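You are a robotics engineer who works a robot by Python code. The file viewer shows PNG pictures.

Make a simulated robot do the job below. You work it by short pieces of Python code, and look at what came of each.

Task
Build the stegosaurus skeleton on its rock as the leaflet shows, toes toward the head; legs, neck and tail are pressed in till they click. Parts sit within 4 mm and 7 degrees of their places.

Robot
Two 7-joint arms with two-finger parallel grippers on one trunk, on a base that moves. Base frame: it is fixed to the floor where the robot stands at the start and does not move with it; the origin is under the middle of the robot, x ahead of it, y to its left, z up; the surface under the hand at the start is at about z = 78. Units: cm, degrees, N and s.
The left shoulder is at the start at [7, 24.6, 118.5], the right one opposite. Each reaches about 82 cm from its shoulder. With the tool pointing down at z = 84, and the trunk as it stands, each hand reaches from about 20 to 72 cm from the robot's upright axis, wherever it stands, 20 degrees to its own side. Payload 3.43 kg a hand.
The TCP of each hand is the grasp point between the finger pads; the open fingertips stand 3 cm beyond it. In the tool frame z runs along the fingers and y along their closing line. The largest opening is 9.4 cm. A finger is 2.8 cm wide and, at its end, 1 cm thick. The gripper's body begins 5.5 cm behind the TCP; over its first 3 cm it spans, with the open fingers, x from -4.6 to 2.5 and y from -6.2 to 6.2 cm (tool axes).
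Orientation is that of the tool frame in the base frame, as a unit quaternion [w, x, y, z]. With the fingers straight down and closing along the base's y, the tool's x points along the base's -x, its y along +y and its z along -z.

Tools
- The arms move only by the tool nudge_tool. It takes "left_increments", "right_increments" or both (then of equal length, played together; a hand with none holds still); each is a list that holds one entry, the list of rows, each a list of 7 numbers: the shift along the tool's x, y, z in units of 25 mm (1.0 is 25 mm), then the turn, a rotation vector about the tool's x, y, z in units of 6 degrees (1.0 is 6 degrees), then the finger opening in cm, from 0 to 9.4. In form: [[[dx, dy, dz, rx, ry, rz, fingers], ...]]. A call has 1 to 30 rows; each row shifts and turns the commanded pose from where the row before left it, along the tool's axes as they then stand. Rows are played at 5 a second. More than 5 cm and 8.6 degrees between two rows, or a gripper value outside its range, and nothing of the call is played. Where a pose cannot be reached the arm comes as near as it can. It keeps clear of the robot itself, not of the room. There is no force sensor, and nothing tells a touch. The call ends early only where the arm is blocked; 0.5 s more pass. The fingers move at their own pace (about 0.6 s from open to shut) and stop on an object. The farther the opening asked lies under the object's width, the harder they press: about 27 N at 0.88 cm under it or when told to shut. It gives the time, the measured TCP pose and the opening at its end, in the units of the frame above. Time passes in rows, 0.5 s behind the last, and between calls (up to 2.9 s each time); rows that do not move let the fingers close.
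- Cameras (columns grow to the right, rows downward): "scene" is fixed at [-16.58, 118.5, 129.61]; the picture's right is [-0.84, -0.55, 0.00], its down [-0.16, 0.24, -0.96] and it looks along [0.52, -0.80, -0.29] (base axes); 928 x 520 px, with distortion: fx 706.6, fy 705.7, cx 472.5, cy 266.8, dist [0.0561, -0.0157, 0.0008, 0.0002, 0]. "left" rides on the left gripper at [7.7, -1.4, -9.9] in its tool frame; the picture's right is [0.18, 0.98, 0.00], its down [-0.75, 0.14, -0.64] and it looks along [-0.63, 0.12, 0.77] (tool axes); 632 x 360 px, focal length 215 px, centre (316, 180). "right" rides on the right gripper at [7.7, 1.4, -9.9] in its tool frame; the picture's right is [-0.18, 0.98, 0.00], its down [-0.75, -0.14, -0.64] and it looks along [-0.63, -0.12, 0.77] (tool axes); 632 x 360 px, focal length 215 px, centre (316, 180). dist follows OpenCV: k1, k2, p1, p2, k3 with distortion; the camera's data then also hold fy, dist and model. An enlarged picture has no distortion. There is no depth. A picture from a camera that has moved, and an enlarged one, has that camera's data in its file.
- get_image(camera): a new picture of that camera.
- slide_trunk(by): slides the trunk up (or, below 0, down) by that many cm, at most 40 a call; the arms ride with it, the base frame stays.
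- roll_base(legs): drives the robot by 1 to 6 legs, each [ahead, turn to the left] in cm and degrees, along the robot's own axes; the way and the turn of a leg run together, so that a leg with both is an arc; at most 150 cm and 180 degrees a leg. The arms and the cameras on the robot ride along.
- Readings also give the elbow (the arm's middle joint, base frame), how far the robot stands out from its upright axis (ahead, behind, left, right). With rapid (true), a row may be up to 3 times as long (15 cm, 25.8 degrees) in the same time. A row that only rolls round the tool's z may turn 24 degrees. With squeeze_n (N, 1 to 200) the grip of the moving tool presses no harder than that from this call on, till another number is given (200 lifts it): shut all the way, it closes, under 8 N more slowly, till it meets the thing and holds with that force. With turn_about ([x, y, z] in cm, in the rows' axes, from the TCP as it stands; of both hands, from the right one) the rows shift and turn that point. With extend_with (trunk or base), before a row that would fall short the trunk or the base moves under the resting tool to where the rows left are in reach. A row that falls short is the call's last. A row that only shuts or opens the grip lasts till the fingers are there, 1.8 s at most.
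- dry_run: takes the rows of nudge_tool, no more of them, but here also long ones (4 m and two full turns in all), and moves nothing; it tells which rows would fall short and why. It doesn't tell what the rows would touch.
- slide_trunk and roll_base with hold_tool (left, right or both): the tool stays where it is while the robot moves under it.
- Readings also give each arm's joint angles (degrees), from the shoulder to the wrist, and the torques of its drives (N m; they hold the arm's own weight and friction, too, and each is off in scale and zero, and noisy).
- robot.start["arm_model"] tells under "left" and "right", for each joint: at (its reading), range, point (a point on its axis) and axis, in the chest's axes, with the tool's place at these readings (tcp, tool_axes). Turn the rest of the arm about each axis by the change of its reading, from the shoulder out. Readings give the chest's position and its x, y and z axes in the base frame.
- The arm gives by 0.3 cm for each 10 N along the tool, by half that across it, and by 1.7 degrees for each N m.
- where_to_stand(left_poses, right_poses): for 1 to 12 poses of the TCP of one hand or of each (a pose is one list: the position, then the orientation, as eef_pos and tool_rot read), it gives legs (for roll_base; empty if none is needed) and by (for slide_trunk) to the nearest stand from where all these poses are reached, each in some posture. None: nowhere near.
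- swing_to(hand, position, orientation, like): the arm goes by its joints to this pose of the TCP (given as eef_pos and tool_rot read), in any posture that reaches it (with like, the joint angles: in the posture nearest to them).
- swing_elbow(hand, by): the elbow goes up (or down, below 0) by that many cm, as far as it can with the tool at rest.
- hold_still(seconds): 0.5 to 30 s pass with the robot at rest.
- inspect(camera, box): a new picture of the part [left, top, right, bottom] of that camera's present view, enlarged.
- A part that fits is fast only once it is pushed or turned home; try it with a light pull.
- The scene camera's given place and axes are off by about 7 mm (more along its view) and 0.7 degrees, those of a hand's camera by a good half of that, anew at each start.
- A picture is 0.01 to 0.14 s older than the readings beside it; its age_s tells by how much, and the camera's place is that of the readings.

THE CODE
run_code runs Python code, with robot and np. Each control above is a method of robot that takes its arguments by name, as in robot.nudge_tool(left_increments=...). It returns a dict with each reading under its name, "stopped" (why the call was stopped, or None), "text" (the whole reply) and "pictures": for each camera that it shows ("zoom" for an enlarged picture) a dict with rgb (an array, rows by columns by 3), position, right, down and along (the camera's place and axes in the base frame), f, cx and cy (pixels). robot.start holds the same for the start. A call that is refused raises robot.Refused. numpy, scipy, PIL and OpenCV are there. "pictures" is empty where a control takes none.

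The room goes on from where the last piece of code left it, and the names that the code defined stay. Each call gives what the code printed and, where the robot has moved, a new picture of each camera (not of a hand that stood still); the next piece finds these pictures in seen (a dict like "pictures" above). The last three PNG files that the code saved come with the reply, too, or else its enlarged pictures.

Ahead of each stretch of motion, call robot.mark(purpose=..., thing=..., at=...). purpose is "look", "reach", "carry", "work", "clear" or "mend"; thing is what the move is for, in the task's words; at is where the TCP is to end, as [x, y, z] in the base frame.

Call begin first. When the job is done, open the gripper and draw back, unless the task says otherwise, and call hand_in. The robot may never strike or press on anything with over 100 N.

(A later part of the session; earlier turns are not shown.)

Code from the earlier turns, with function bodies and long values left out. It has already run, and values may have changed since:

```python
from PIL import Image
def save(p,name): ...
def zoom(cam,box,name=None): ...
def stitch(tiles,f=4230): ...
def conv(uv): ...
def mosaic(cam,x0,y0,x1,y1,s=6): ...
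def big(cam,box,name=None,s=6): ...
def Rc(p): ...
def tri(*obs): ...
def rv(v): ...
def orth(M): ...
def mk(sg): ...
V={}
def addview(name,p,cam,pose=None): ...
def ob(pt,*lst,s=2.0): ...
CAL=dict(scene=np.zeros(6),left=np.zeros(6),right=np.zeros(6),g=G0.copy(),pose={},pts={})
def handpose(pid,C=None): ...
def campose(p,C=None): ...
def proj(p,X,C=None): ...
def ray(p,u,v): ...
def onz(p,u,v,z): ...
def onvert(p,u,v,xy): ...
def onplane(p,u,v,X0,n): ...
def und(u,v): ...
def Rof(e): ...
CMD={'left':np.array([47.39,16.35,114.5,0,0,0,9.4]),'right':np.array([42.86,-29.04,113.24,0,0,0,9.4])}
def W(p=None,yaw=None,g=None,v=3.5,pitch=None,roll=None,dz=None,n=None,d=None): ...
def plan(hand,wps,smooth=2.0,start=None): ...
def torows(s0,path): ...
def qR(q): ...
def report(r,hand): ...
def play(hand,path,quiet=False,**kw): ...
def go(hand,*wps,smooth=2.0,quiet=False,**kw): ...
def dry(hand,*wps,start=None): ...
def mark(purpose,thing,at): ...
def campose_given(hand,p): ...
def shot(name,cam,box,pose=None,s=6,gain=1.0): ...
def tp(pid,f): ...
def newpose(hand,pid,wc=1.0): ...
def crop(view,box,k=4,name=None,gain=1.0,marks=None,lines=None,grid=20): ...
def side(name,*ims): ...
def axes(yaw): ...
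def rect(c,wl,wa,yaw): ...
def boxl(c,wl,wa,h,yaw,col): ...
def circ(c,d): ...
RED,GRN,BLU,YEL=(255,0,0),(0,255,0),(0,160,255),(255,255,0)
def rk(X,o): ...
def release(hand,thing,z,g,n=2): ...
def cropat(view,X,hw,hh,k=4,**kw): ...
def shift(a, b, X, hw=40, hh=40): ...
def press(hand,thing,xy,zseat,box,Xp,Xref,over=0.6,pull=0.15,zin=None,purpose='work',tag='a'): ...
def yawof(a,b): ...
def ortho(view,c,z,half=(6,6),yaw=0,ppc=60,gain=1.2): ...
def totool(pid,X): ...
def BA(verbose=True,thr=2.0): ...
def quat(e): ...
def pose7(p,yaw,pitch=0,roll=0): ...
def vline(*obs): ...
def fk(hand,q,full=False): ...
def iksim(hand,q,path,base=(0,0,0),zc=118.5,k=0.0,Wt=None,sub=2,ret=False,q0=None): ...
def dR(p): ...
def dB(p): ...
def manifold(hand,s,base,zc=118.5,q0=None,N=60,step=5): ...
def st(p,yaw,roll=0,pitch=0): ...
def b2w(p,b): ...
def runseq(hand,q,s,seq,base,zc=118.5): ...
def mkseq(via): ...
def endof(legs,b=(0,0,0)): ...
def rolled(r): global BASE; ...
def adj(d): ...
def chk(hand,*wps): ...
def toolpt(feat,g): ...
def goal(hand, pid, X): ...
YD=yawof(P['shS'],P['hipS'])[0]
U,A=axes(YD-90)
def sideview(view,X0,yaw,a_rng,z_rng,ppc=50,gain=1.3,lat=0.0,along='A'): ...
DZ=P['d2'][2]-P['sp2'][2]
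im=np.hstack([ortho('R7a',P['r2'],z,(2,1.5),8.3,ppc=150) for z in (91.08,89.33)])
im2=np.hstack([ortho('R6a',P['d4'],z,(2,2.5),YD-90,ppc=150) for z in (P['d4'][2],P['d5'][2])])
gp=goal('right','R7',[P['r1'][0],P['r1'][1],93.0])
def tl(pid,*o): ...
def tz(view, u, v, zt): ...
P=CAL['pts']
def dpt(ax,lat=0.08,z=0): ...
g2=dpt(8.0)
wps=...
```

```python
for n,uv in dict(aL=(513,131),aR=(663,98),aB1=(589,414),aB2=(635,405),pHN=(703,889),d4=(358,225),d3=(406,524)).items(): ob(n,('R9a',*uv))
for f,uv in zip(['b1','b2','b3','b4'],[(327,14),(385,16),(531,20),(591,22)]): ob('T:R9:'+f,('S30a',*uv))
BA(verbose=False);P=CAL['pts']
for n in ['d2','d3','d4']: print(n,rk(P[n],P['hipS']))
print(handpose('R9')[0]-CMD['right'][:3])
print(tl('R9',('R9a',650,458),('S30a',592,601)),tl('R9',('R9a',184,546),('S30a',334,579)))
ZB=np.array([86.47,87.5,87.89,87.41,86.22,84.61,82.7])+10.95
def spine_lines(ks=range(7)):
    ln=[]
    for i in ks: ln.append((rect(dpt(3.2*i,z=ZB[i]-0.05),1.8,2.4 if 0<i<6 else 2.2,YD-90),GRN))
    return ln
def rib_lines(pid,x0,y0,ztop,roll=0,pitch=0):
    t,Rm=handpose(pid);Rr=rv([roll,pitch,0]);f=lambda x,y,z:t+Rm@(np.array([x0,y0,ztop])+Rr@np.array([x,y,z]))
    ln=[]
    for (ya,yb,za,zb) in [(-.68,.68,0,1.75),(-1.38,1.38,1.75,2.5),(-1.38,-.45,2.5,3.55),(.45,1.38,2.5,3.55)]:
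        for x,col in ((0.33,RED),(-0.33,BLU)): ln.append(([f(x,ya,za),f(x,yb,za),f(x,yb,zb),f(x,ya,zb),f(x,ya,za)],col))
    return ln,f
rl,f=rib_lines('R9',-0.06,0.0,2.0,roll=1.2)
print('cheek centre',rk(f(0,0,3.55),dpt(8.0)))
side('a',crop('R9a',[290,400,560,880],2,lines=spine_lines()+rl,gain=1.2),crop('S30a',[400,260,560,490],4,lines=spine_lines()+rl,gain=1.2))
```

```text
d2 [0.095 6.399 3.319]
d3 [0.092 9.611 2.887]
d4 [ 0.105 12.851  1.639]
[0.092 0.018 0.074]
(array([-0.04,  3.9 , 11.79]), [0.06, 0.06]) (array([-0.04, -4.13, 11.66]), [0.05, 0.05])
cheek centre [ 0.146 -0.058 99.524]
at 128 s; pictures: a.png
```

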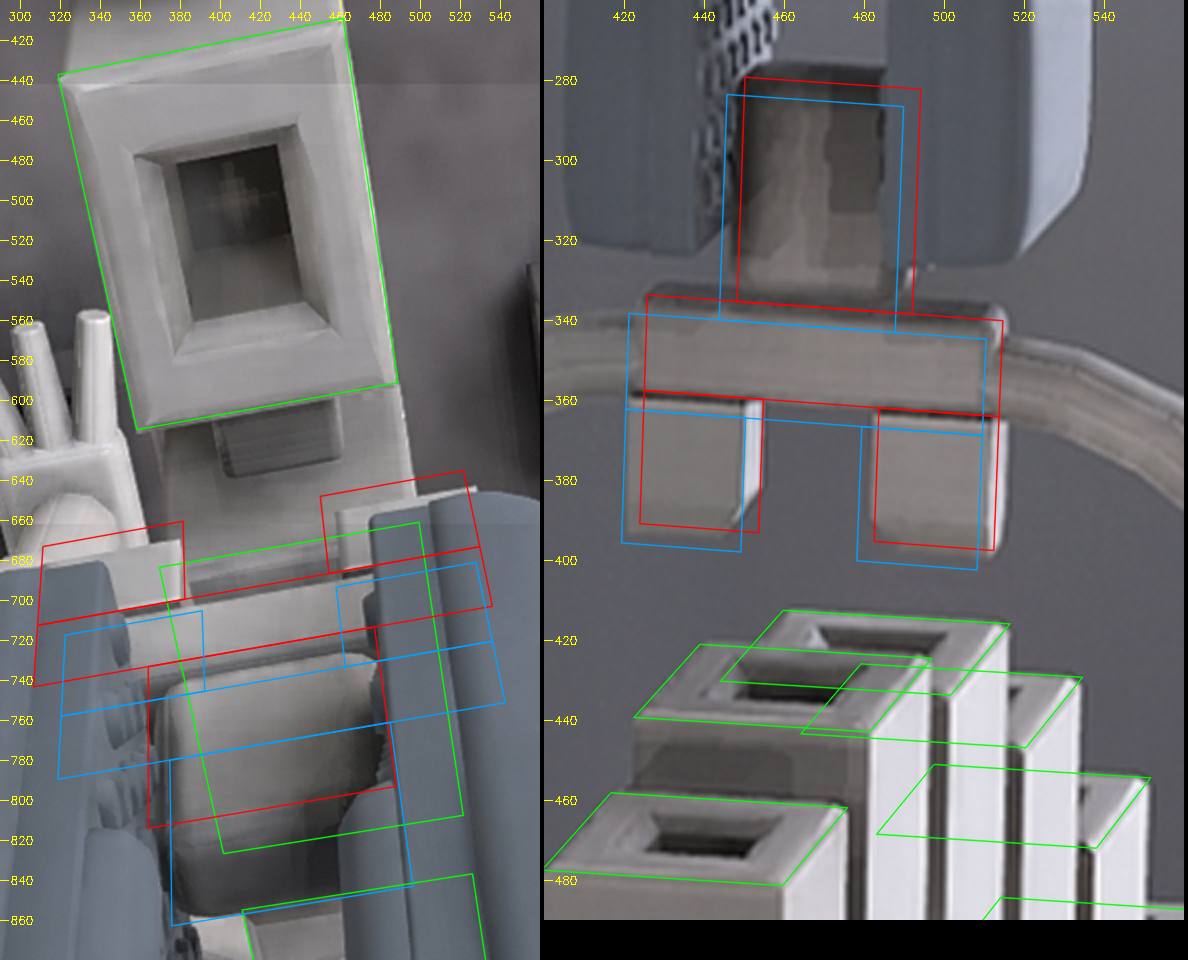

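```python
c=CMD['right'][:3]-0.09*U+0.04*A
go('right',W([c[0],c[1],104.4],n=1.5),W([c[0],c[1],101.95],v=0.55),smooth=1)
newpose('right','R10')
shot('R10a','right',[250,20,400,190],'R10',s=6,gain=1.3)
shot('S31a','scene',[470,190,624,290],gain=1.3)
```

```text
right t=129.3 cmd [ 41.239   5.594 101.95  105.959   0.      0.      0.   ] read-cmd [0.091 0.156 0.09 ] rot [-0.022  0.16  -0.112] grip 1.3
   q [147.7, -0.2, 61.6, 123.8, -25.2, -54.7, 10.8] tq [7.56, 5.6, 3.7, -4.24, -0.05, 0.05, -0.05] elbow [44.97, -20.03, 142.07] chest [16.44, -4.96, 118.45] stopped None
R10 cam-cmd [-0.052  0.047  0.034] read-cmd [0.091 0.156 0.09 ] rot [-0.007  0.182 -0.105]
R10a (1030, 910, 3)
S31a (607, 938, 3)
at 129 s; pictures: scene, right, R10a.png, S31a.png
```

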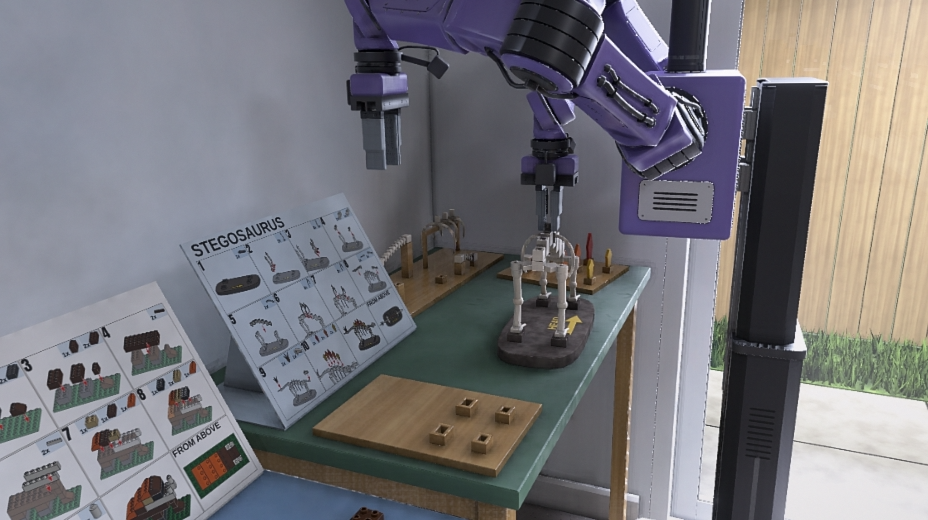

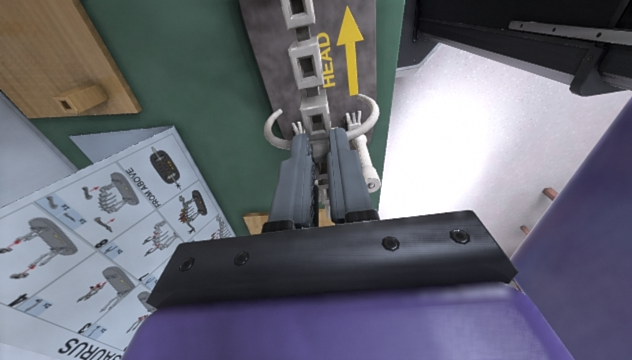

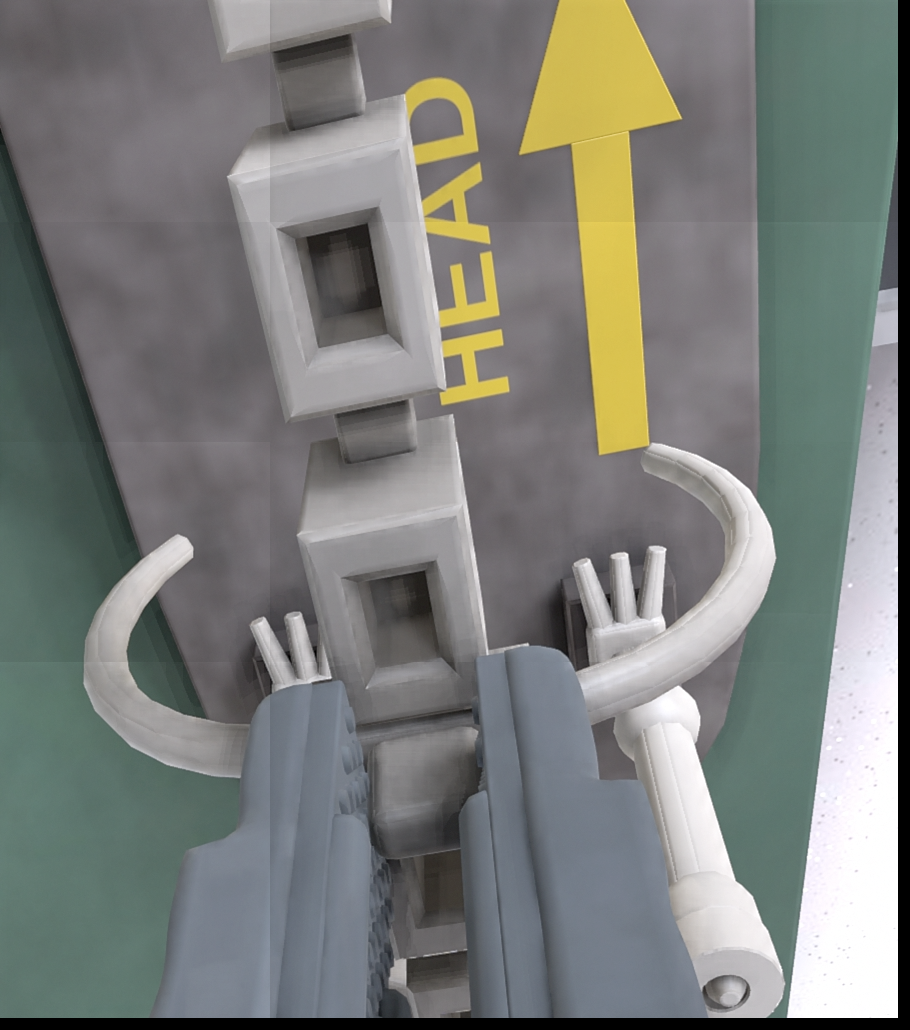

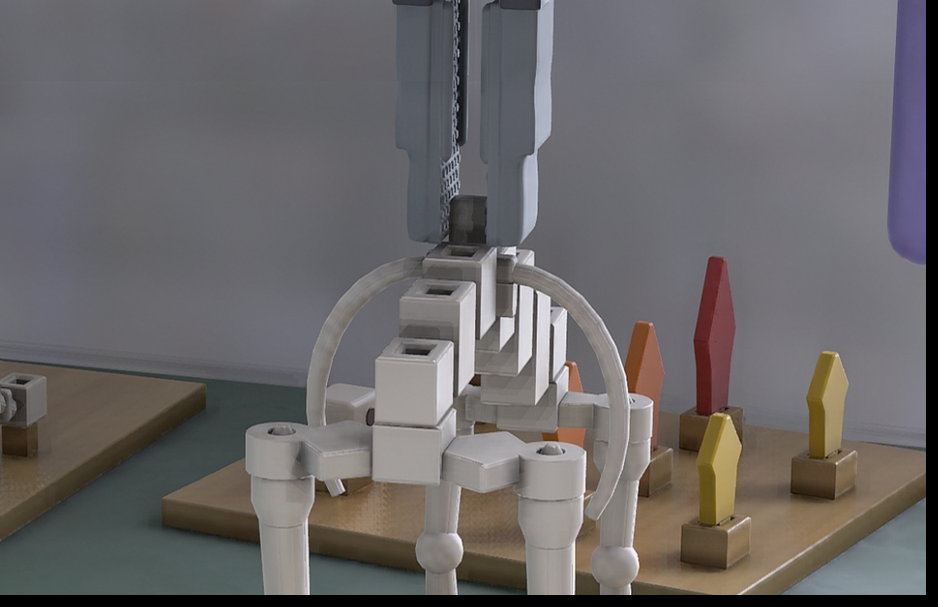

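```python
release('right','large rib',101.92,2.8)
shot('S32a','scene',[470,190,624,290],gain=1.3)
print('rib settle',shift('S31a','S32a',dpt(8.0,z=95)-4.7*U,25,25),shift('S31a','S32a',dpt(8.0,z=95)+4.7*U,25,25))
Ur,Ar=axes(8.1)
q=P['r2']+1.12*Ar
wps=[W(dz=3,v=1.5),W([68,0,104],yaw=98.2),W([q[0],q[1],98.5]),W([q[0]-0.06,q[1]-0.08,95.0],v=1.4)]
chk('right',*wps)
mark('reach','second large rib',[q[0],q[1],93.0])
go('right',*wps)
newpose('right','R11')
shot('R11a','right',[230,0,440,190],'R11',s=5,gain=1.3)
shot('S33a','scene',[370,150,524,280],gain=1.5)
```

```text
S32a (607, 938, 3)
rib settle [1.848 0.365 0.96 ] [1.908 2.704 0.935]
   path [109.  33.  39.  56. -29. -81. -51.] minmargin [ 21.  23.  84.  20. 134.  80. 121.] elbow [ 57. -34. 124.] wall 13.0 zmin 124.0 err 0.0
right t=135.2 cmd [ 87.24 -23.78  95.    98.2    0.     0.     2.8 ] read-cmd [ 0.06  0.08 -0.13] rot [-0.023  0.323  0.075] grip 2.82
   q [108.1, 32.4, 39.3, 55.1, -28.4, -81.6, -51.7] tq [17.08, -1.92, 5.42, -4.73, -0.06, 0.01, -0.09] elbow [57.22, -34.09, 124.29] chest [16.51, -5.07, 118.64] stopped None
R11 cam-cmd [ 0.138 -0.111 -0.117] read-cmd [ 0.06  0.08 -0.13] rot [-0.103  0.446  0.078]
R11a (960, 1060, 3)
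S33a (786, 938, 3)
at 135 s; pictures: scene, right, S32a.png, R11a.png, S33a.png
```

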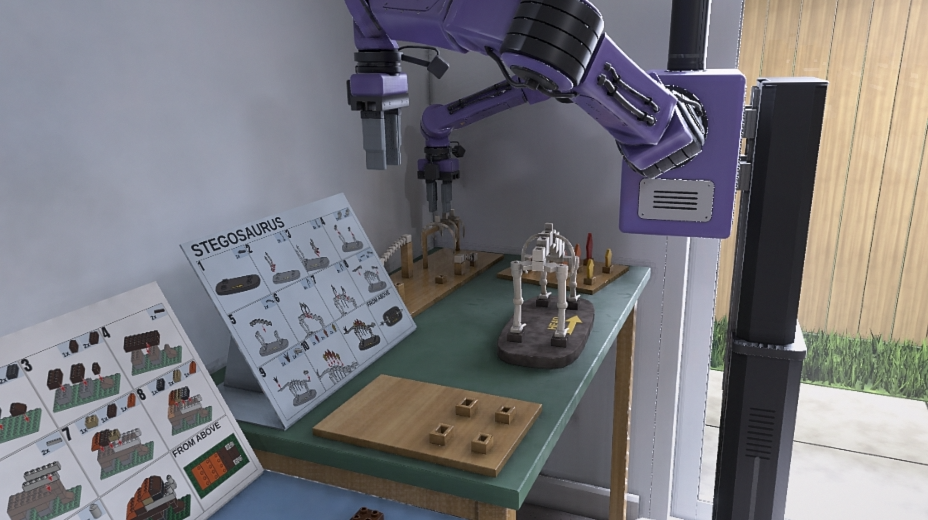

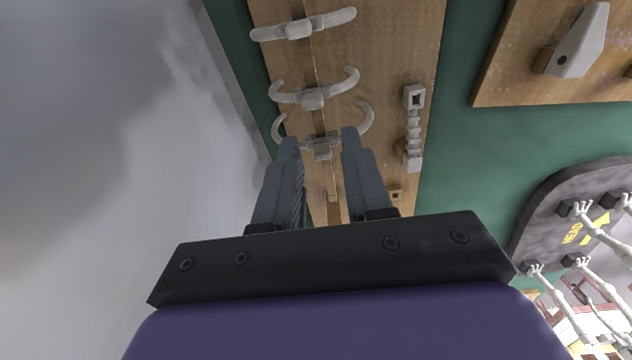

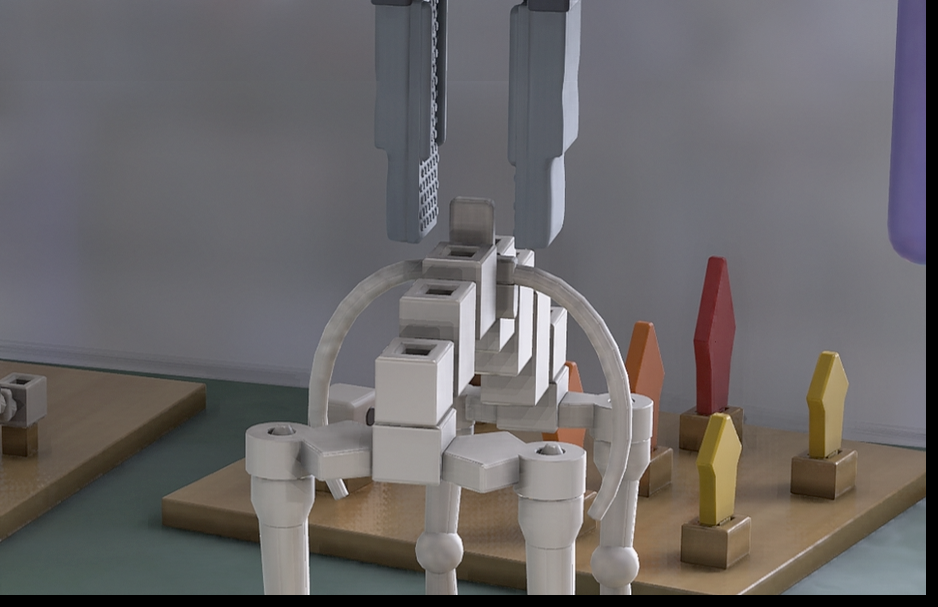

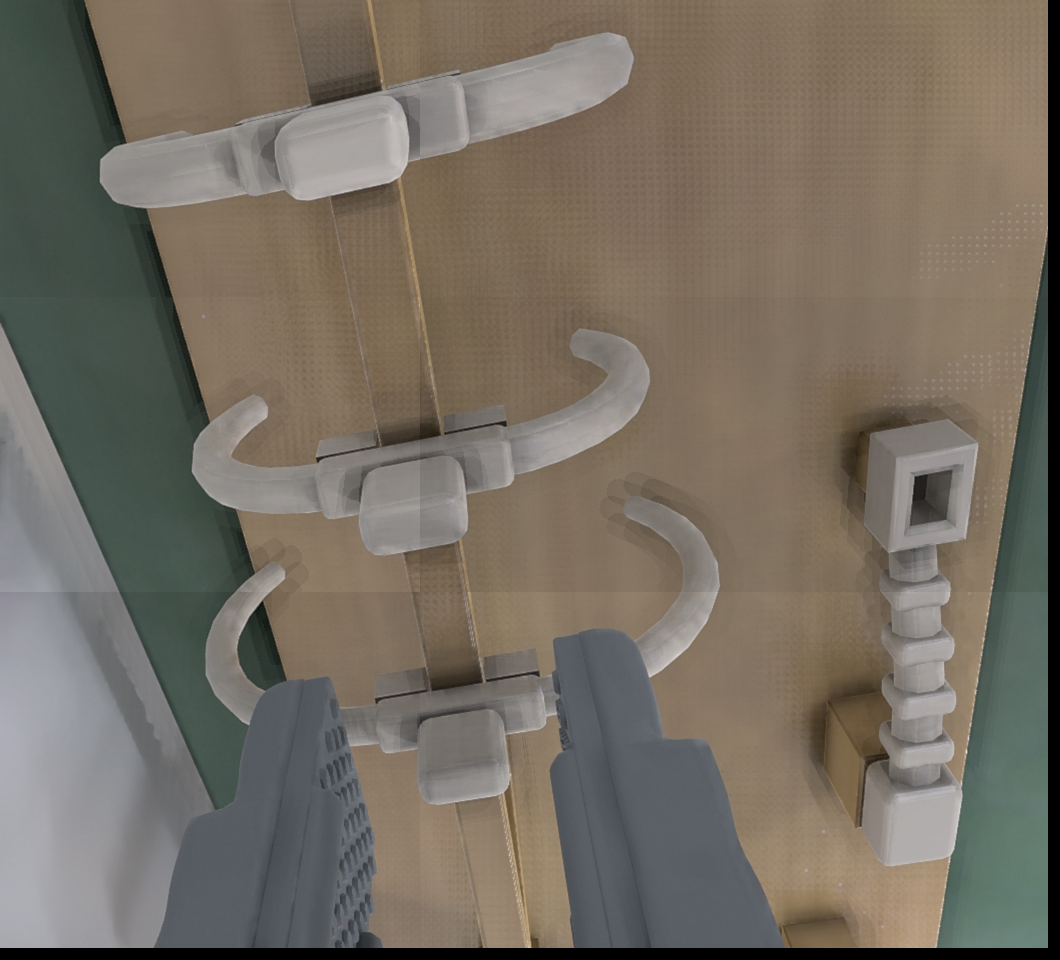

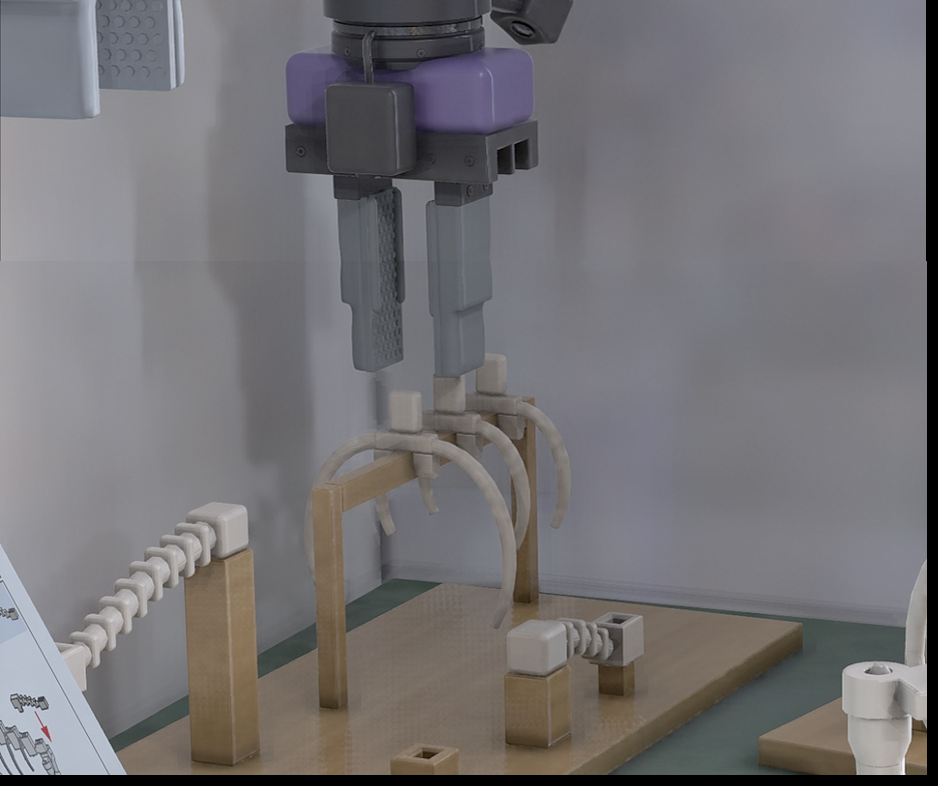

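```python
ob('r2',('R11a',466,779));ob('r3',('R11a',415,524));ob('r4',('R11a',342,156));ob('neckS',('R11a',931,498))
for f,uv in zip(['b1','b3','b4'],[(301,152),(430,160),(469,161)]): ob('T:R11:'+f,('S33a',*uv))
BA(verbose=False);P=CAL['pts']
print(totool('R11',P['r2']),P['r2'],P['r3'],P['r4'],handpose('R11')[0]-CMD['right'][:3],tz('R11a',466,800,3.95))
q=P['r2']+1.12*Ar
gp=goal('right','R11',[q[0],q[1],92.95]);print(gp)
go('right',W([gp[0],gp[1],94.4],v=0.6),W(gp,v=0.7),smooth=1,quiet=True)
go('right',W(g=0,n=1),smooth=0)
newpose('right','R12')
shot('R12a','right',[250,60,400,190],'R12',s=6,gain=1.4)
shot('S34a','scene',[370,170,524,280],gain=1.5)
```

```text
out ('S_far', 'neckS', 679, 319, 2.0) [-3.767  1.715]
[-1.168 -0.056  3.907] [ 87.147 -22.606  90.999] [ 87.713 -26.552  90.999] [ 88.285 -30.484  91.008] [ 0.051  0.018 -0.093] [-1.554 -0.106  3.95 ]
[ 87.253 -23.733  93.043]
right t=136.9 cmd [ 87.253 -23.733  93.043  98.2     0.      0.      0.   ] read-cmd [ 0.097  0.123 -0.043] rot [ 0.173 -0.15   0.075] grip 1.28
   q [106.3, 32.3, 39.0, 55.2, -29.5, -78.3, -52.9] tq [16.99, -0.78, 4.99, -3.87, -0.08, -0.32, -0.09] elbow [57.36, -34.11, 123.57] chest [16.53, -5.06, 118.64] stopped None
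R12 cam-cmd [-0.067 -0.028 -0.1  ] read-cmd [ 0.097  0.123 -0.043] rot [ 0.167 -0.136  0.045]
R12a (790, 910, 3)
S34a (667, 938, 3)
at 137 s; pictures: scene, right, R12a.png, S34a.png
```

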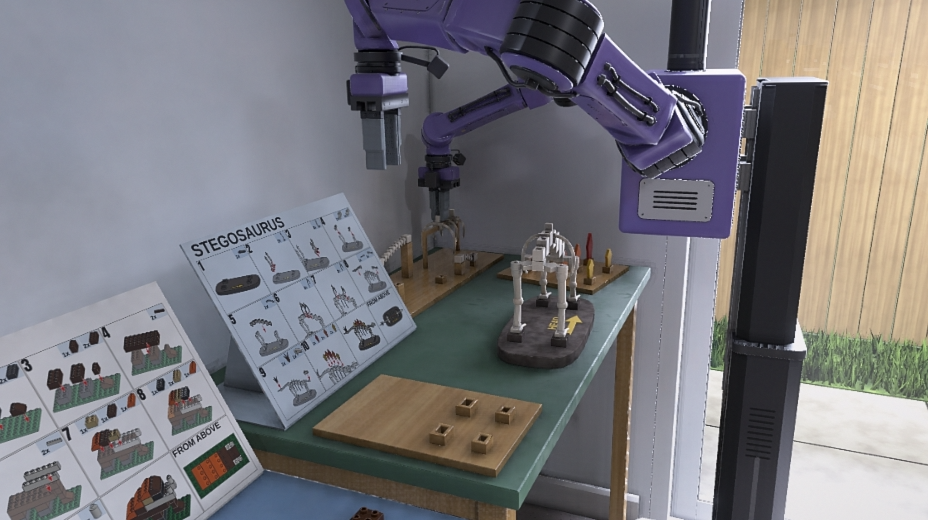

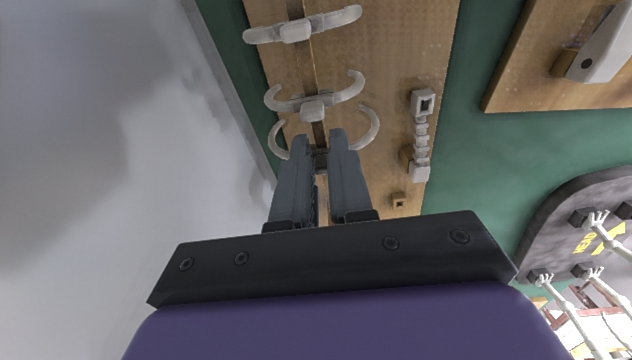

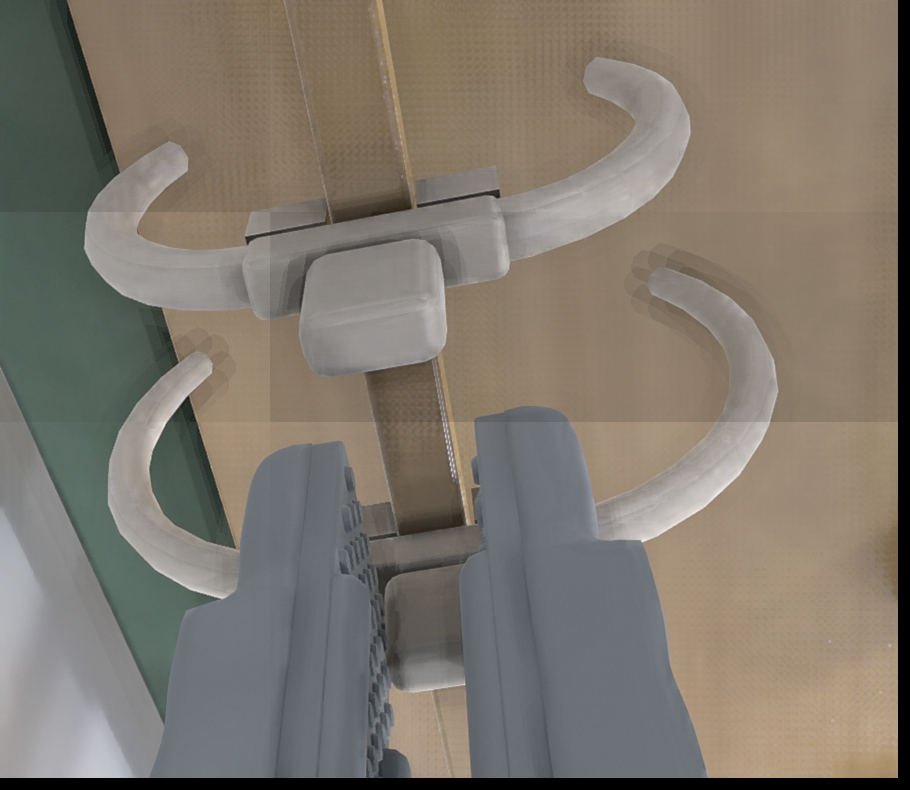

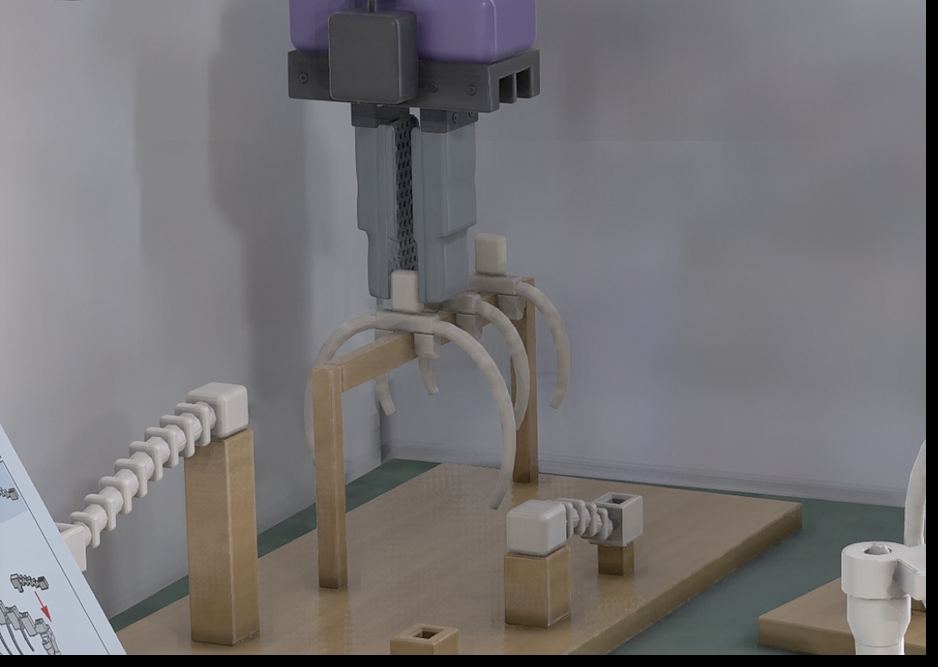

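```python
tb=tz('R12a',435,689,2.0);print(tb,tz('R12a',657,281,11.7),tz('R12a',205,361,11.7),tz('R12a',435,530,4.45))
x0=tb[0]+0.33
g3=dpt(11.2-0.03-x0,lat=0.03)
wps=[W(dz=2,v=1.0),W(dz=9.5,v=2.8),W([68,-1,110],yaw=YD),W([51,1.5,112.3]),W([g3[0],g3[1],112.3],v=3),W([g3[0],g3[1],104.5],v=2)]
chk('right',*wps)
mark('carry','second large rib',[g3[0],g3[1],100.8])
go('right',*wps)
newpose('right','R13')
shot('R13a','right',[250,20,400,190],'R13',s=6,gain=1.3)
shot('S35a','scene',[470,160,624,290],gain=1.3)
```

```text
[-1.451 -0.188  2.   ] [-1.094  3.883 11.7  ] [-1.073 -4.015 11.7  ] [-0.817 -0.028  4.45 ]
   path [154.   8.  59. 130. -21. -56.   5.] minmargin [ 11.  31.  85.  14. 135.  72. 119.] elbow [ 43. -25. 144.] wall 13.0 zmin 124.0 err 0.0
right t=143.1 cmd [ 42.447   1.514 104.5   105.959   0.      0.      0.   ] read-cmd [0.013 0.186 0.04 ] rot [ 0.185  0.435 -0.181] grip 1.28
   q [151.5, 10.1, 60.1, 130.7, -24.0, -58.1, 8.5] tq [7.12, 3.91, 3.69, -4.88, 0.0, 0.03, -0.08] elbow [44.91, -25.44, 143.19] chest [16.4, -5.11, 118.54] stopped None
R13 cam-cmd [-0.077 -0.129  0.034] read-cmd [0.013 0.186 0.04 ] rot [ 0.164  0.362 -0.167]
R13a (1030, 910, 3)
S35a (786, 938, 3)
at 143 s; pictures: scene, right, R13a.png, S35a.png
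```

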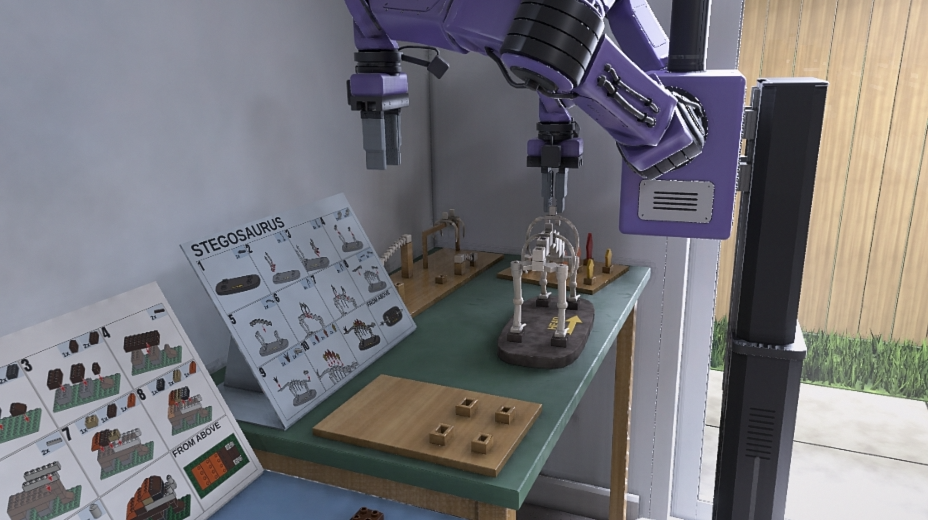

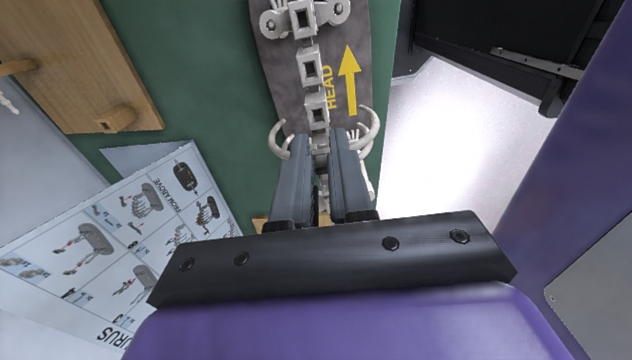

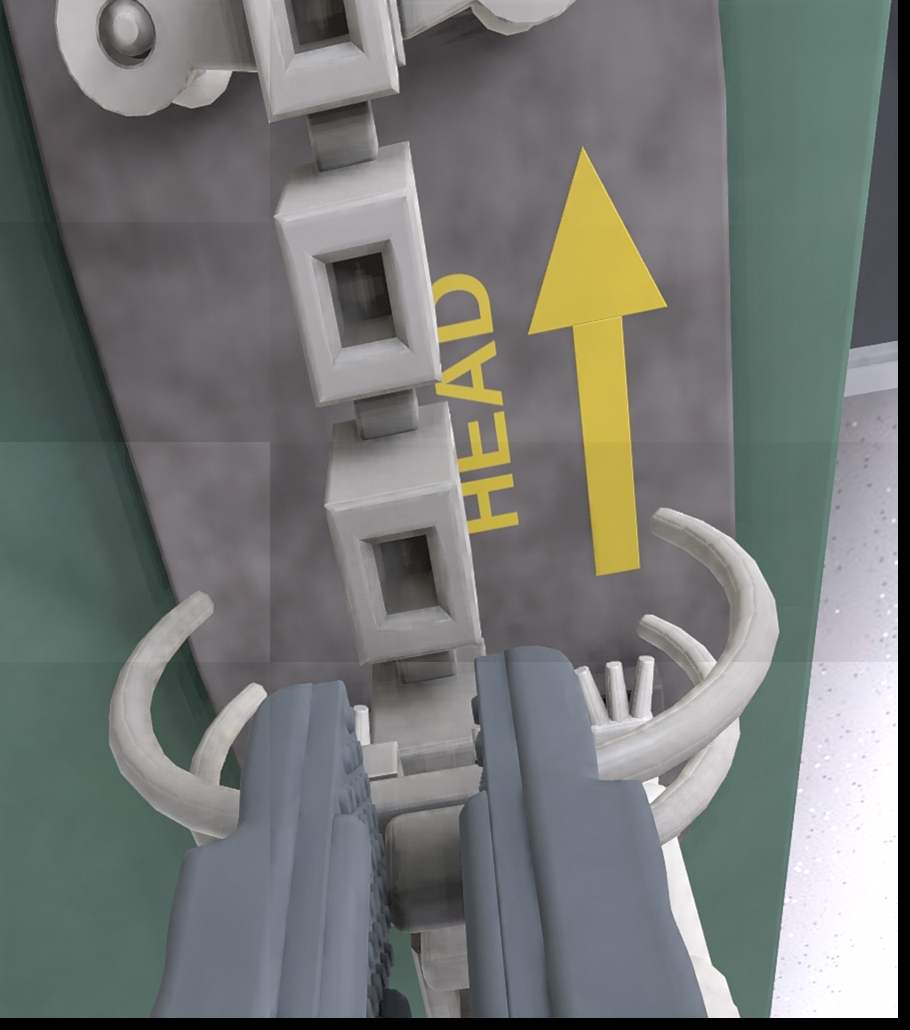

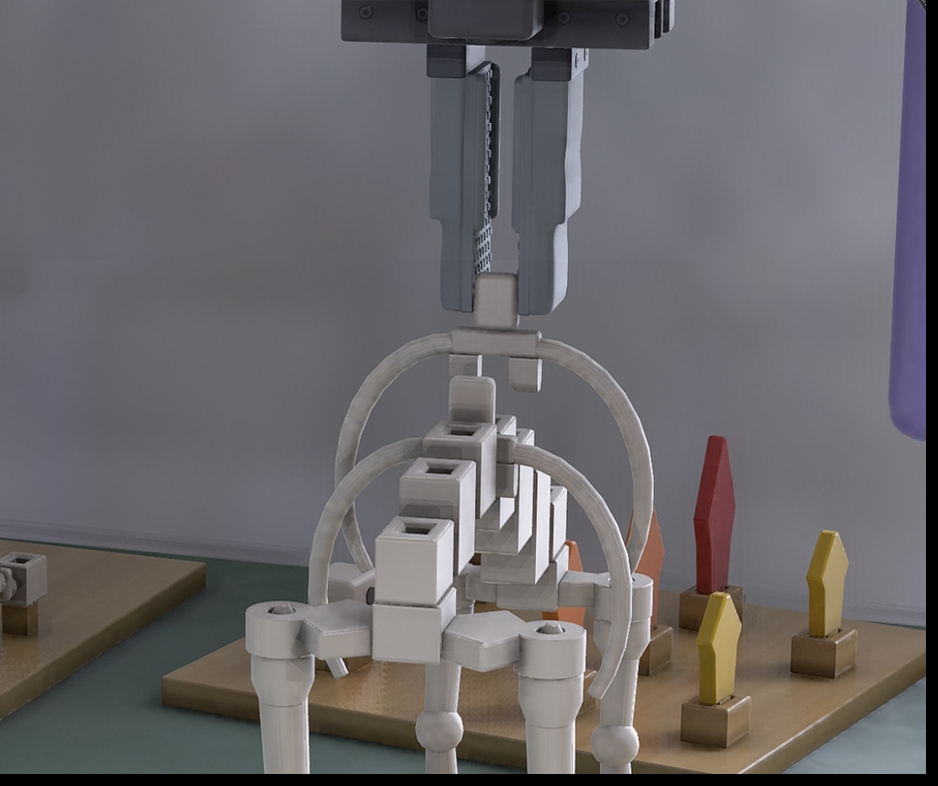

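```python
for n,uv in dict(aT=(583,146),aL=(528,334),aR=(667,306),aB1=(597,576),aB2=(640,568),pFF=(123,35),d5=(361,302),d4=(405,573)).items(): ob(n,('R13a',*uv))
for f,uv in zip(['b1','b2','b3','b4'],[(366,11),(422,14),(564,17),(622,19)]): ob('T:R13:'+f,('S35a',*uv))
BA(verbose=False);P=CAL['pts']
for n in ['d2','d3','d4','d5']: print(n,rk(P[n],P['hipS']))
print(handpose('R13')[0]-CMD['right'][:3])
def dpt(ax,lat=0.09,z=0): p=P['hipS']+A*(ax+0.02)+U*lat;return np.array([p[0],p[1],z])
rl,f=rib_lines('R13',x0,0.03,1.9,roll=0.5)
print('cheek centre',rk(f(0,0,3.55),dpt(11.2)))
side('a',crop('R13a',[290,450,560,950],2,lines=spine_lines()+rl,gain=1.2),crop('S35a',[410,260,570,490],4,lines=spine_lines()+rl,gain=1.2))
```

```text
out ('S_far', 'neckS', 679, 319, 2.0) [-3.746  1.723]
d2 [0.089 6.428 3.31 ]
d3 [0.087 9.623 2.868]
d4 [ 0.103 12.838  1.492]
d5 [ 0.087 16.063  0.101]
[-0.044 -0.031  0.046]
cheek centre [-0.139 -0.004 99.101]
at 143 s; pictures: a.png
```

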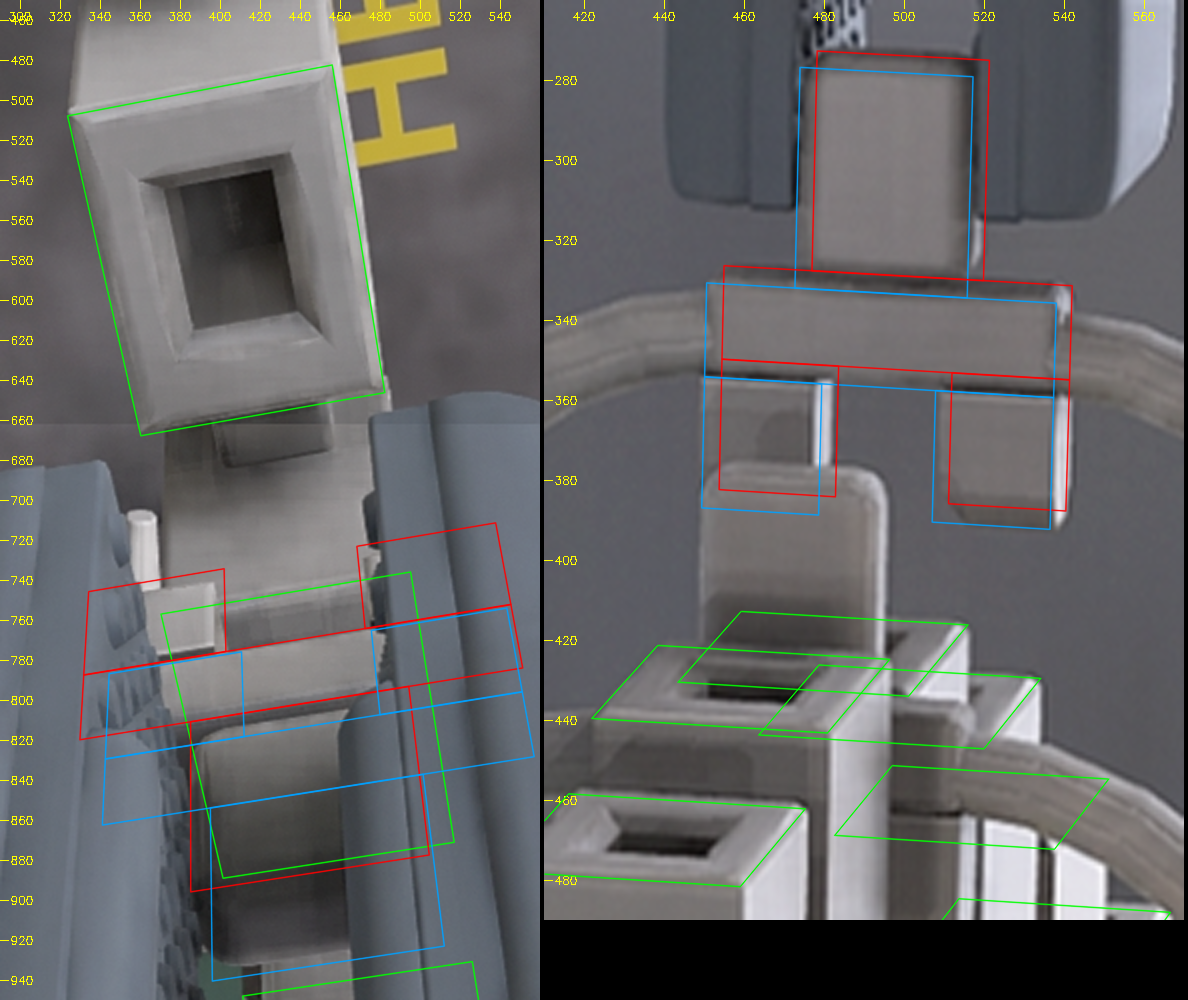

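```python
c=CMD['right'][:3]+0.14*U+0.03*A
go('right',W([c[0],c[1],103.9],n=1.5),W([c[0],c[1],100.75],v=0.55),smooth=1)
newpose('right','R14')
shot('R14a','right',[250,60,400,190],'R14',s=6,gain=1.3)
shot('S36a','scene',[470,190,624,290],gain=1.3)
```

```text
right t=145.5 cmd [ 42.59    1.524 100.75  105.959   0.      0.      0.   ] read-cmd [0.03  0.046 0.   ] rot [ 0.185  0.435 -0.181] grip 1.28
   q [148.1, 5.8, 56.8, 131.3, -31.2, -50.7, 9.3] tq [7.85, 3.91, 3.89, -4.64, -0.01, -0.13, -0.02] elbow [45.96, -23.12, 142.02] chest [16.39, -4.94, 118.61] stopped None
R14 cam-cmd [-0.042  0.006 -0.001] read-cmd [0.03  0.046 0.   ] rot [ 0.178  0.439 -0.145]
R14a (790, 910, 3)
S36a (607, 938, 3)
at 146 s; pictures: scene, right, R14a.png, S36a.png
```

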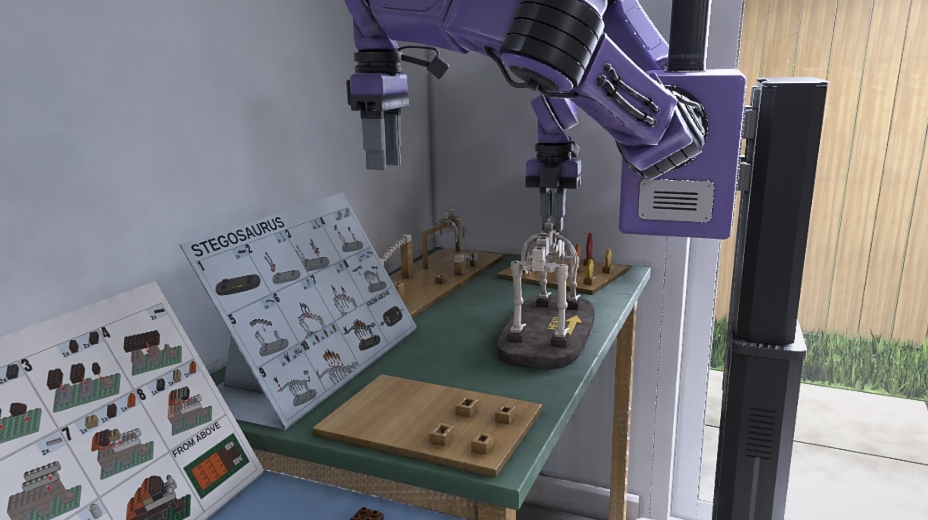

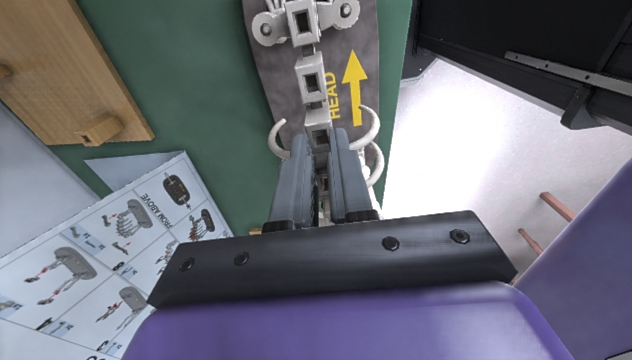

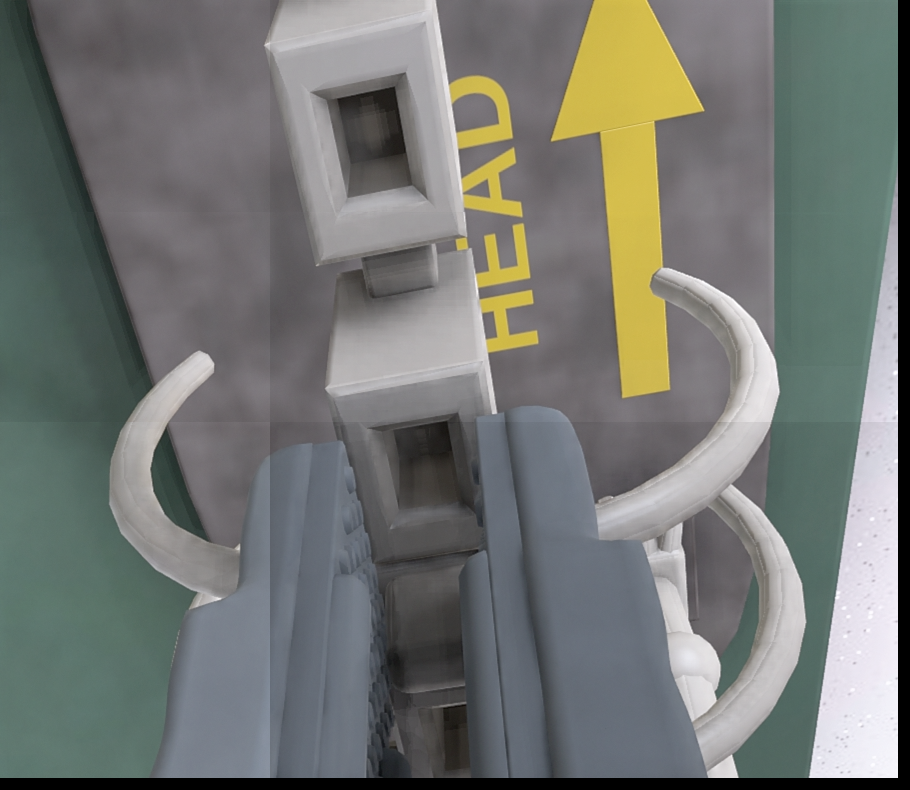

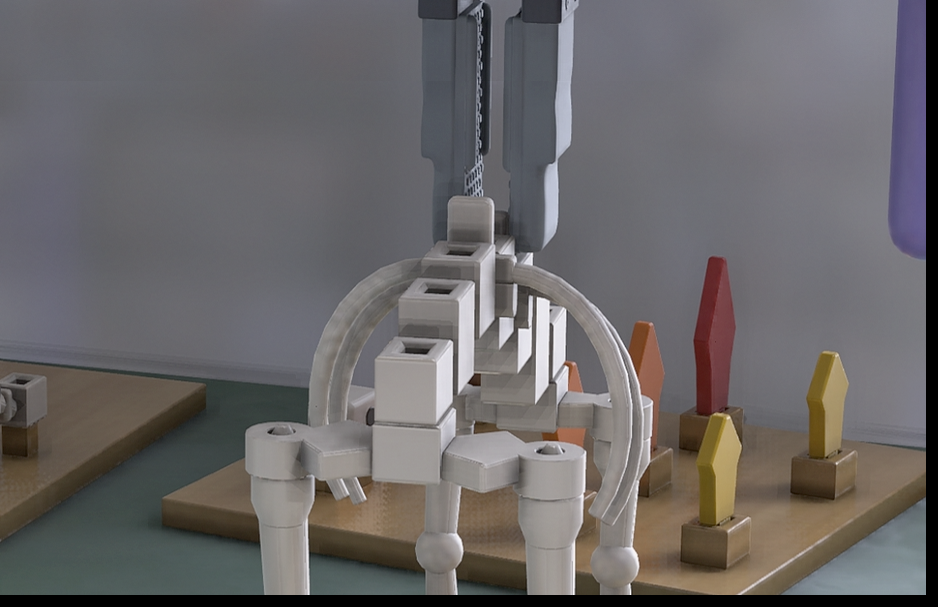

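```python
release('right','second large rib',100.72,2.8)
shot('S37a','scene',[470,190,624,290],gain=1.3)
print('rib settle',shift('S36a','S37a',dpt(11.2,z=89.3)+4.0*U,12,12),shift('S36a','S37a',dpt(11.2,z=89.3)-4.2*U,12,12))
q=P['r3']+1.12*Ar
wps=[W(dz=3.5,v=1.5),W([68,-1,104],yaw=98.2),W([q[0],q[1],98.5]),W([q[0]-0.02,q[1]-0.02,95.0],v=1.4)]
chk('right',*wps)
mark('reach','small rib',[q[0],q[1],93.0])
go('right',*wps)
newpose('right','R15')
shot('R15a','right',[230,0,440,190],'R15',s=5,gain=1.3)
shot('S38a','scene',[370,150,524,280],gain=1.5)
```

```text
S37a (607, 938, 3)
rib settle [1.064 0.084 0.959] [1.088 1.259 0.775]
   path [108.  36.  39.  53. -29. -82. -56.] minmargin [ 20.  29.  88.  13. 133.  79. 116.] elbow [ 57. -36. 124.] wall 11.4 zmin 124.0 err 0.0
right t=151.5 cmd [ 87.853 -27.682  95.     98.2     0.      0.      2.8  ] read-cmd [-0.013  0.072 -0.13 ] rot [-0.012  0.162  0.075] grip 2.76
   q [108.7, 34.9, 37.0, 53.0, -26.6, -81.9, -56.7] tq [16.41, -2.71, 5.84, -4.9, 0.02, 0.01, -0.06] elbow [56.72, -35.16, 124.06] chest [16.55, -4.92, 118.33] stopped None
R15 cam-cmd [ 0.086  0.044 -0.174] read-cmd [-0.013  0.072 -0.13 ] rot [-0.092  0.15   0.089]
R15a (960, 1060, 3)
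S38a (786, 938, 3)
at 152 s; pictures: scene, right, S37a.png, R15a.png, S38a.png
```

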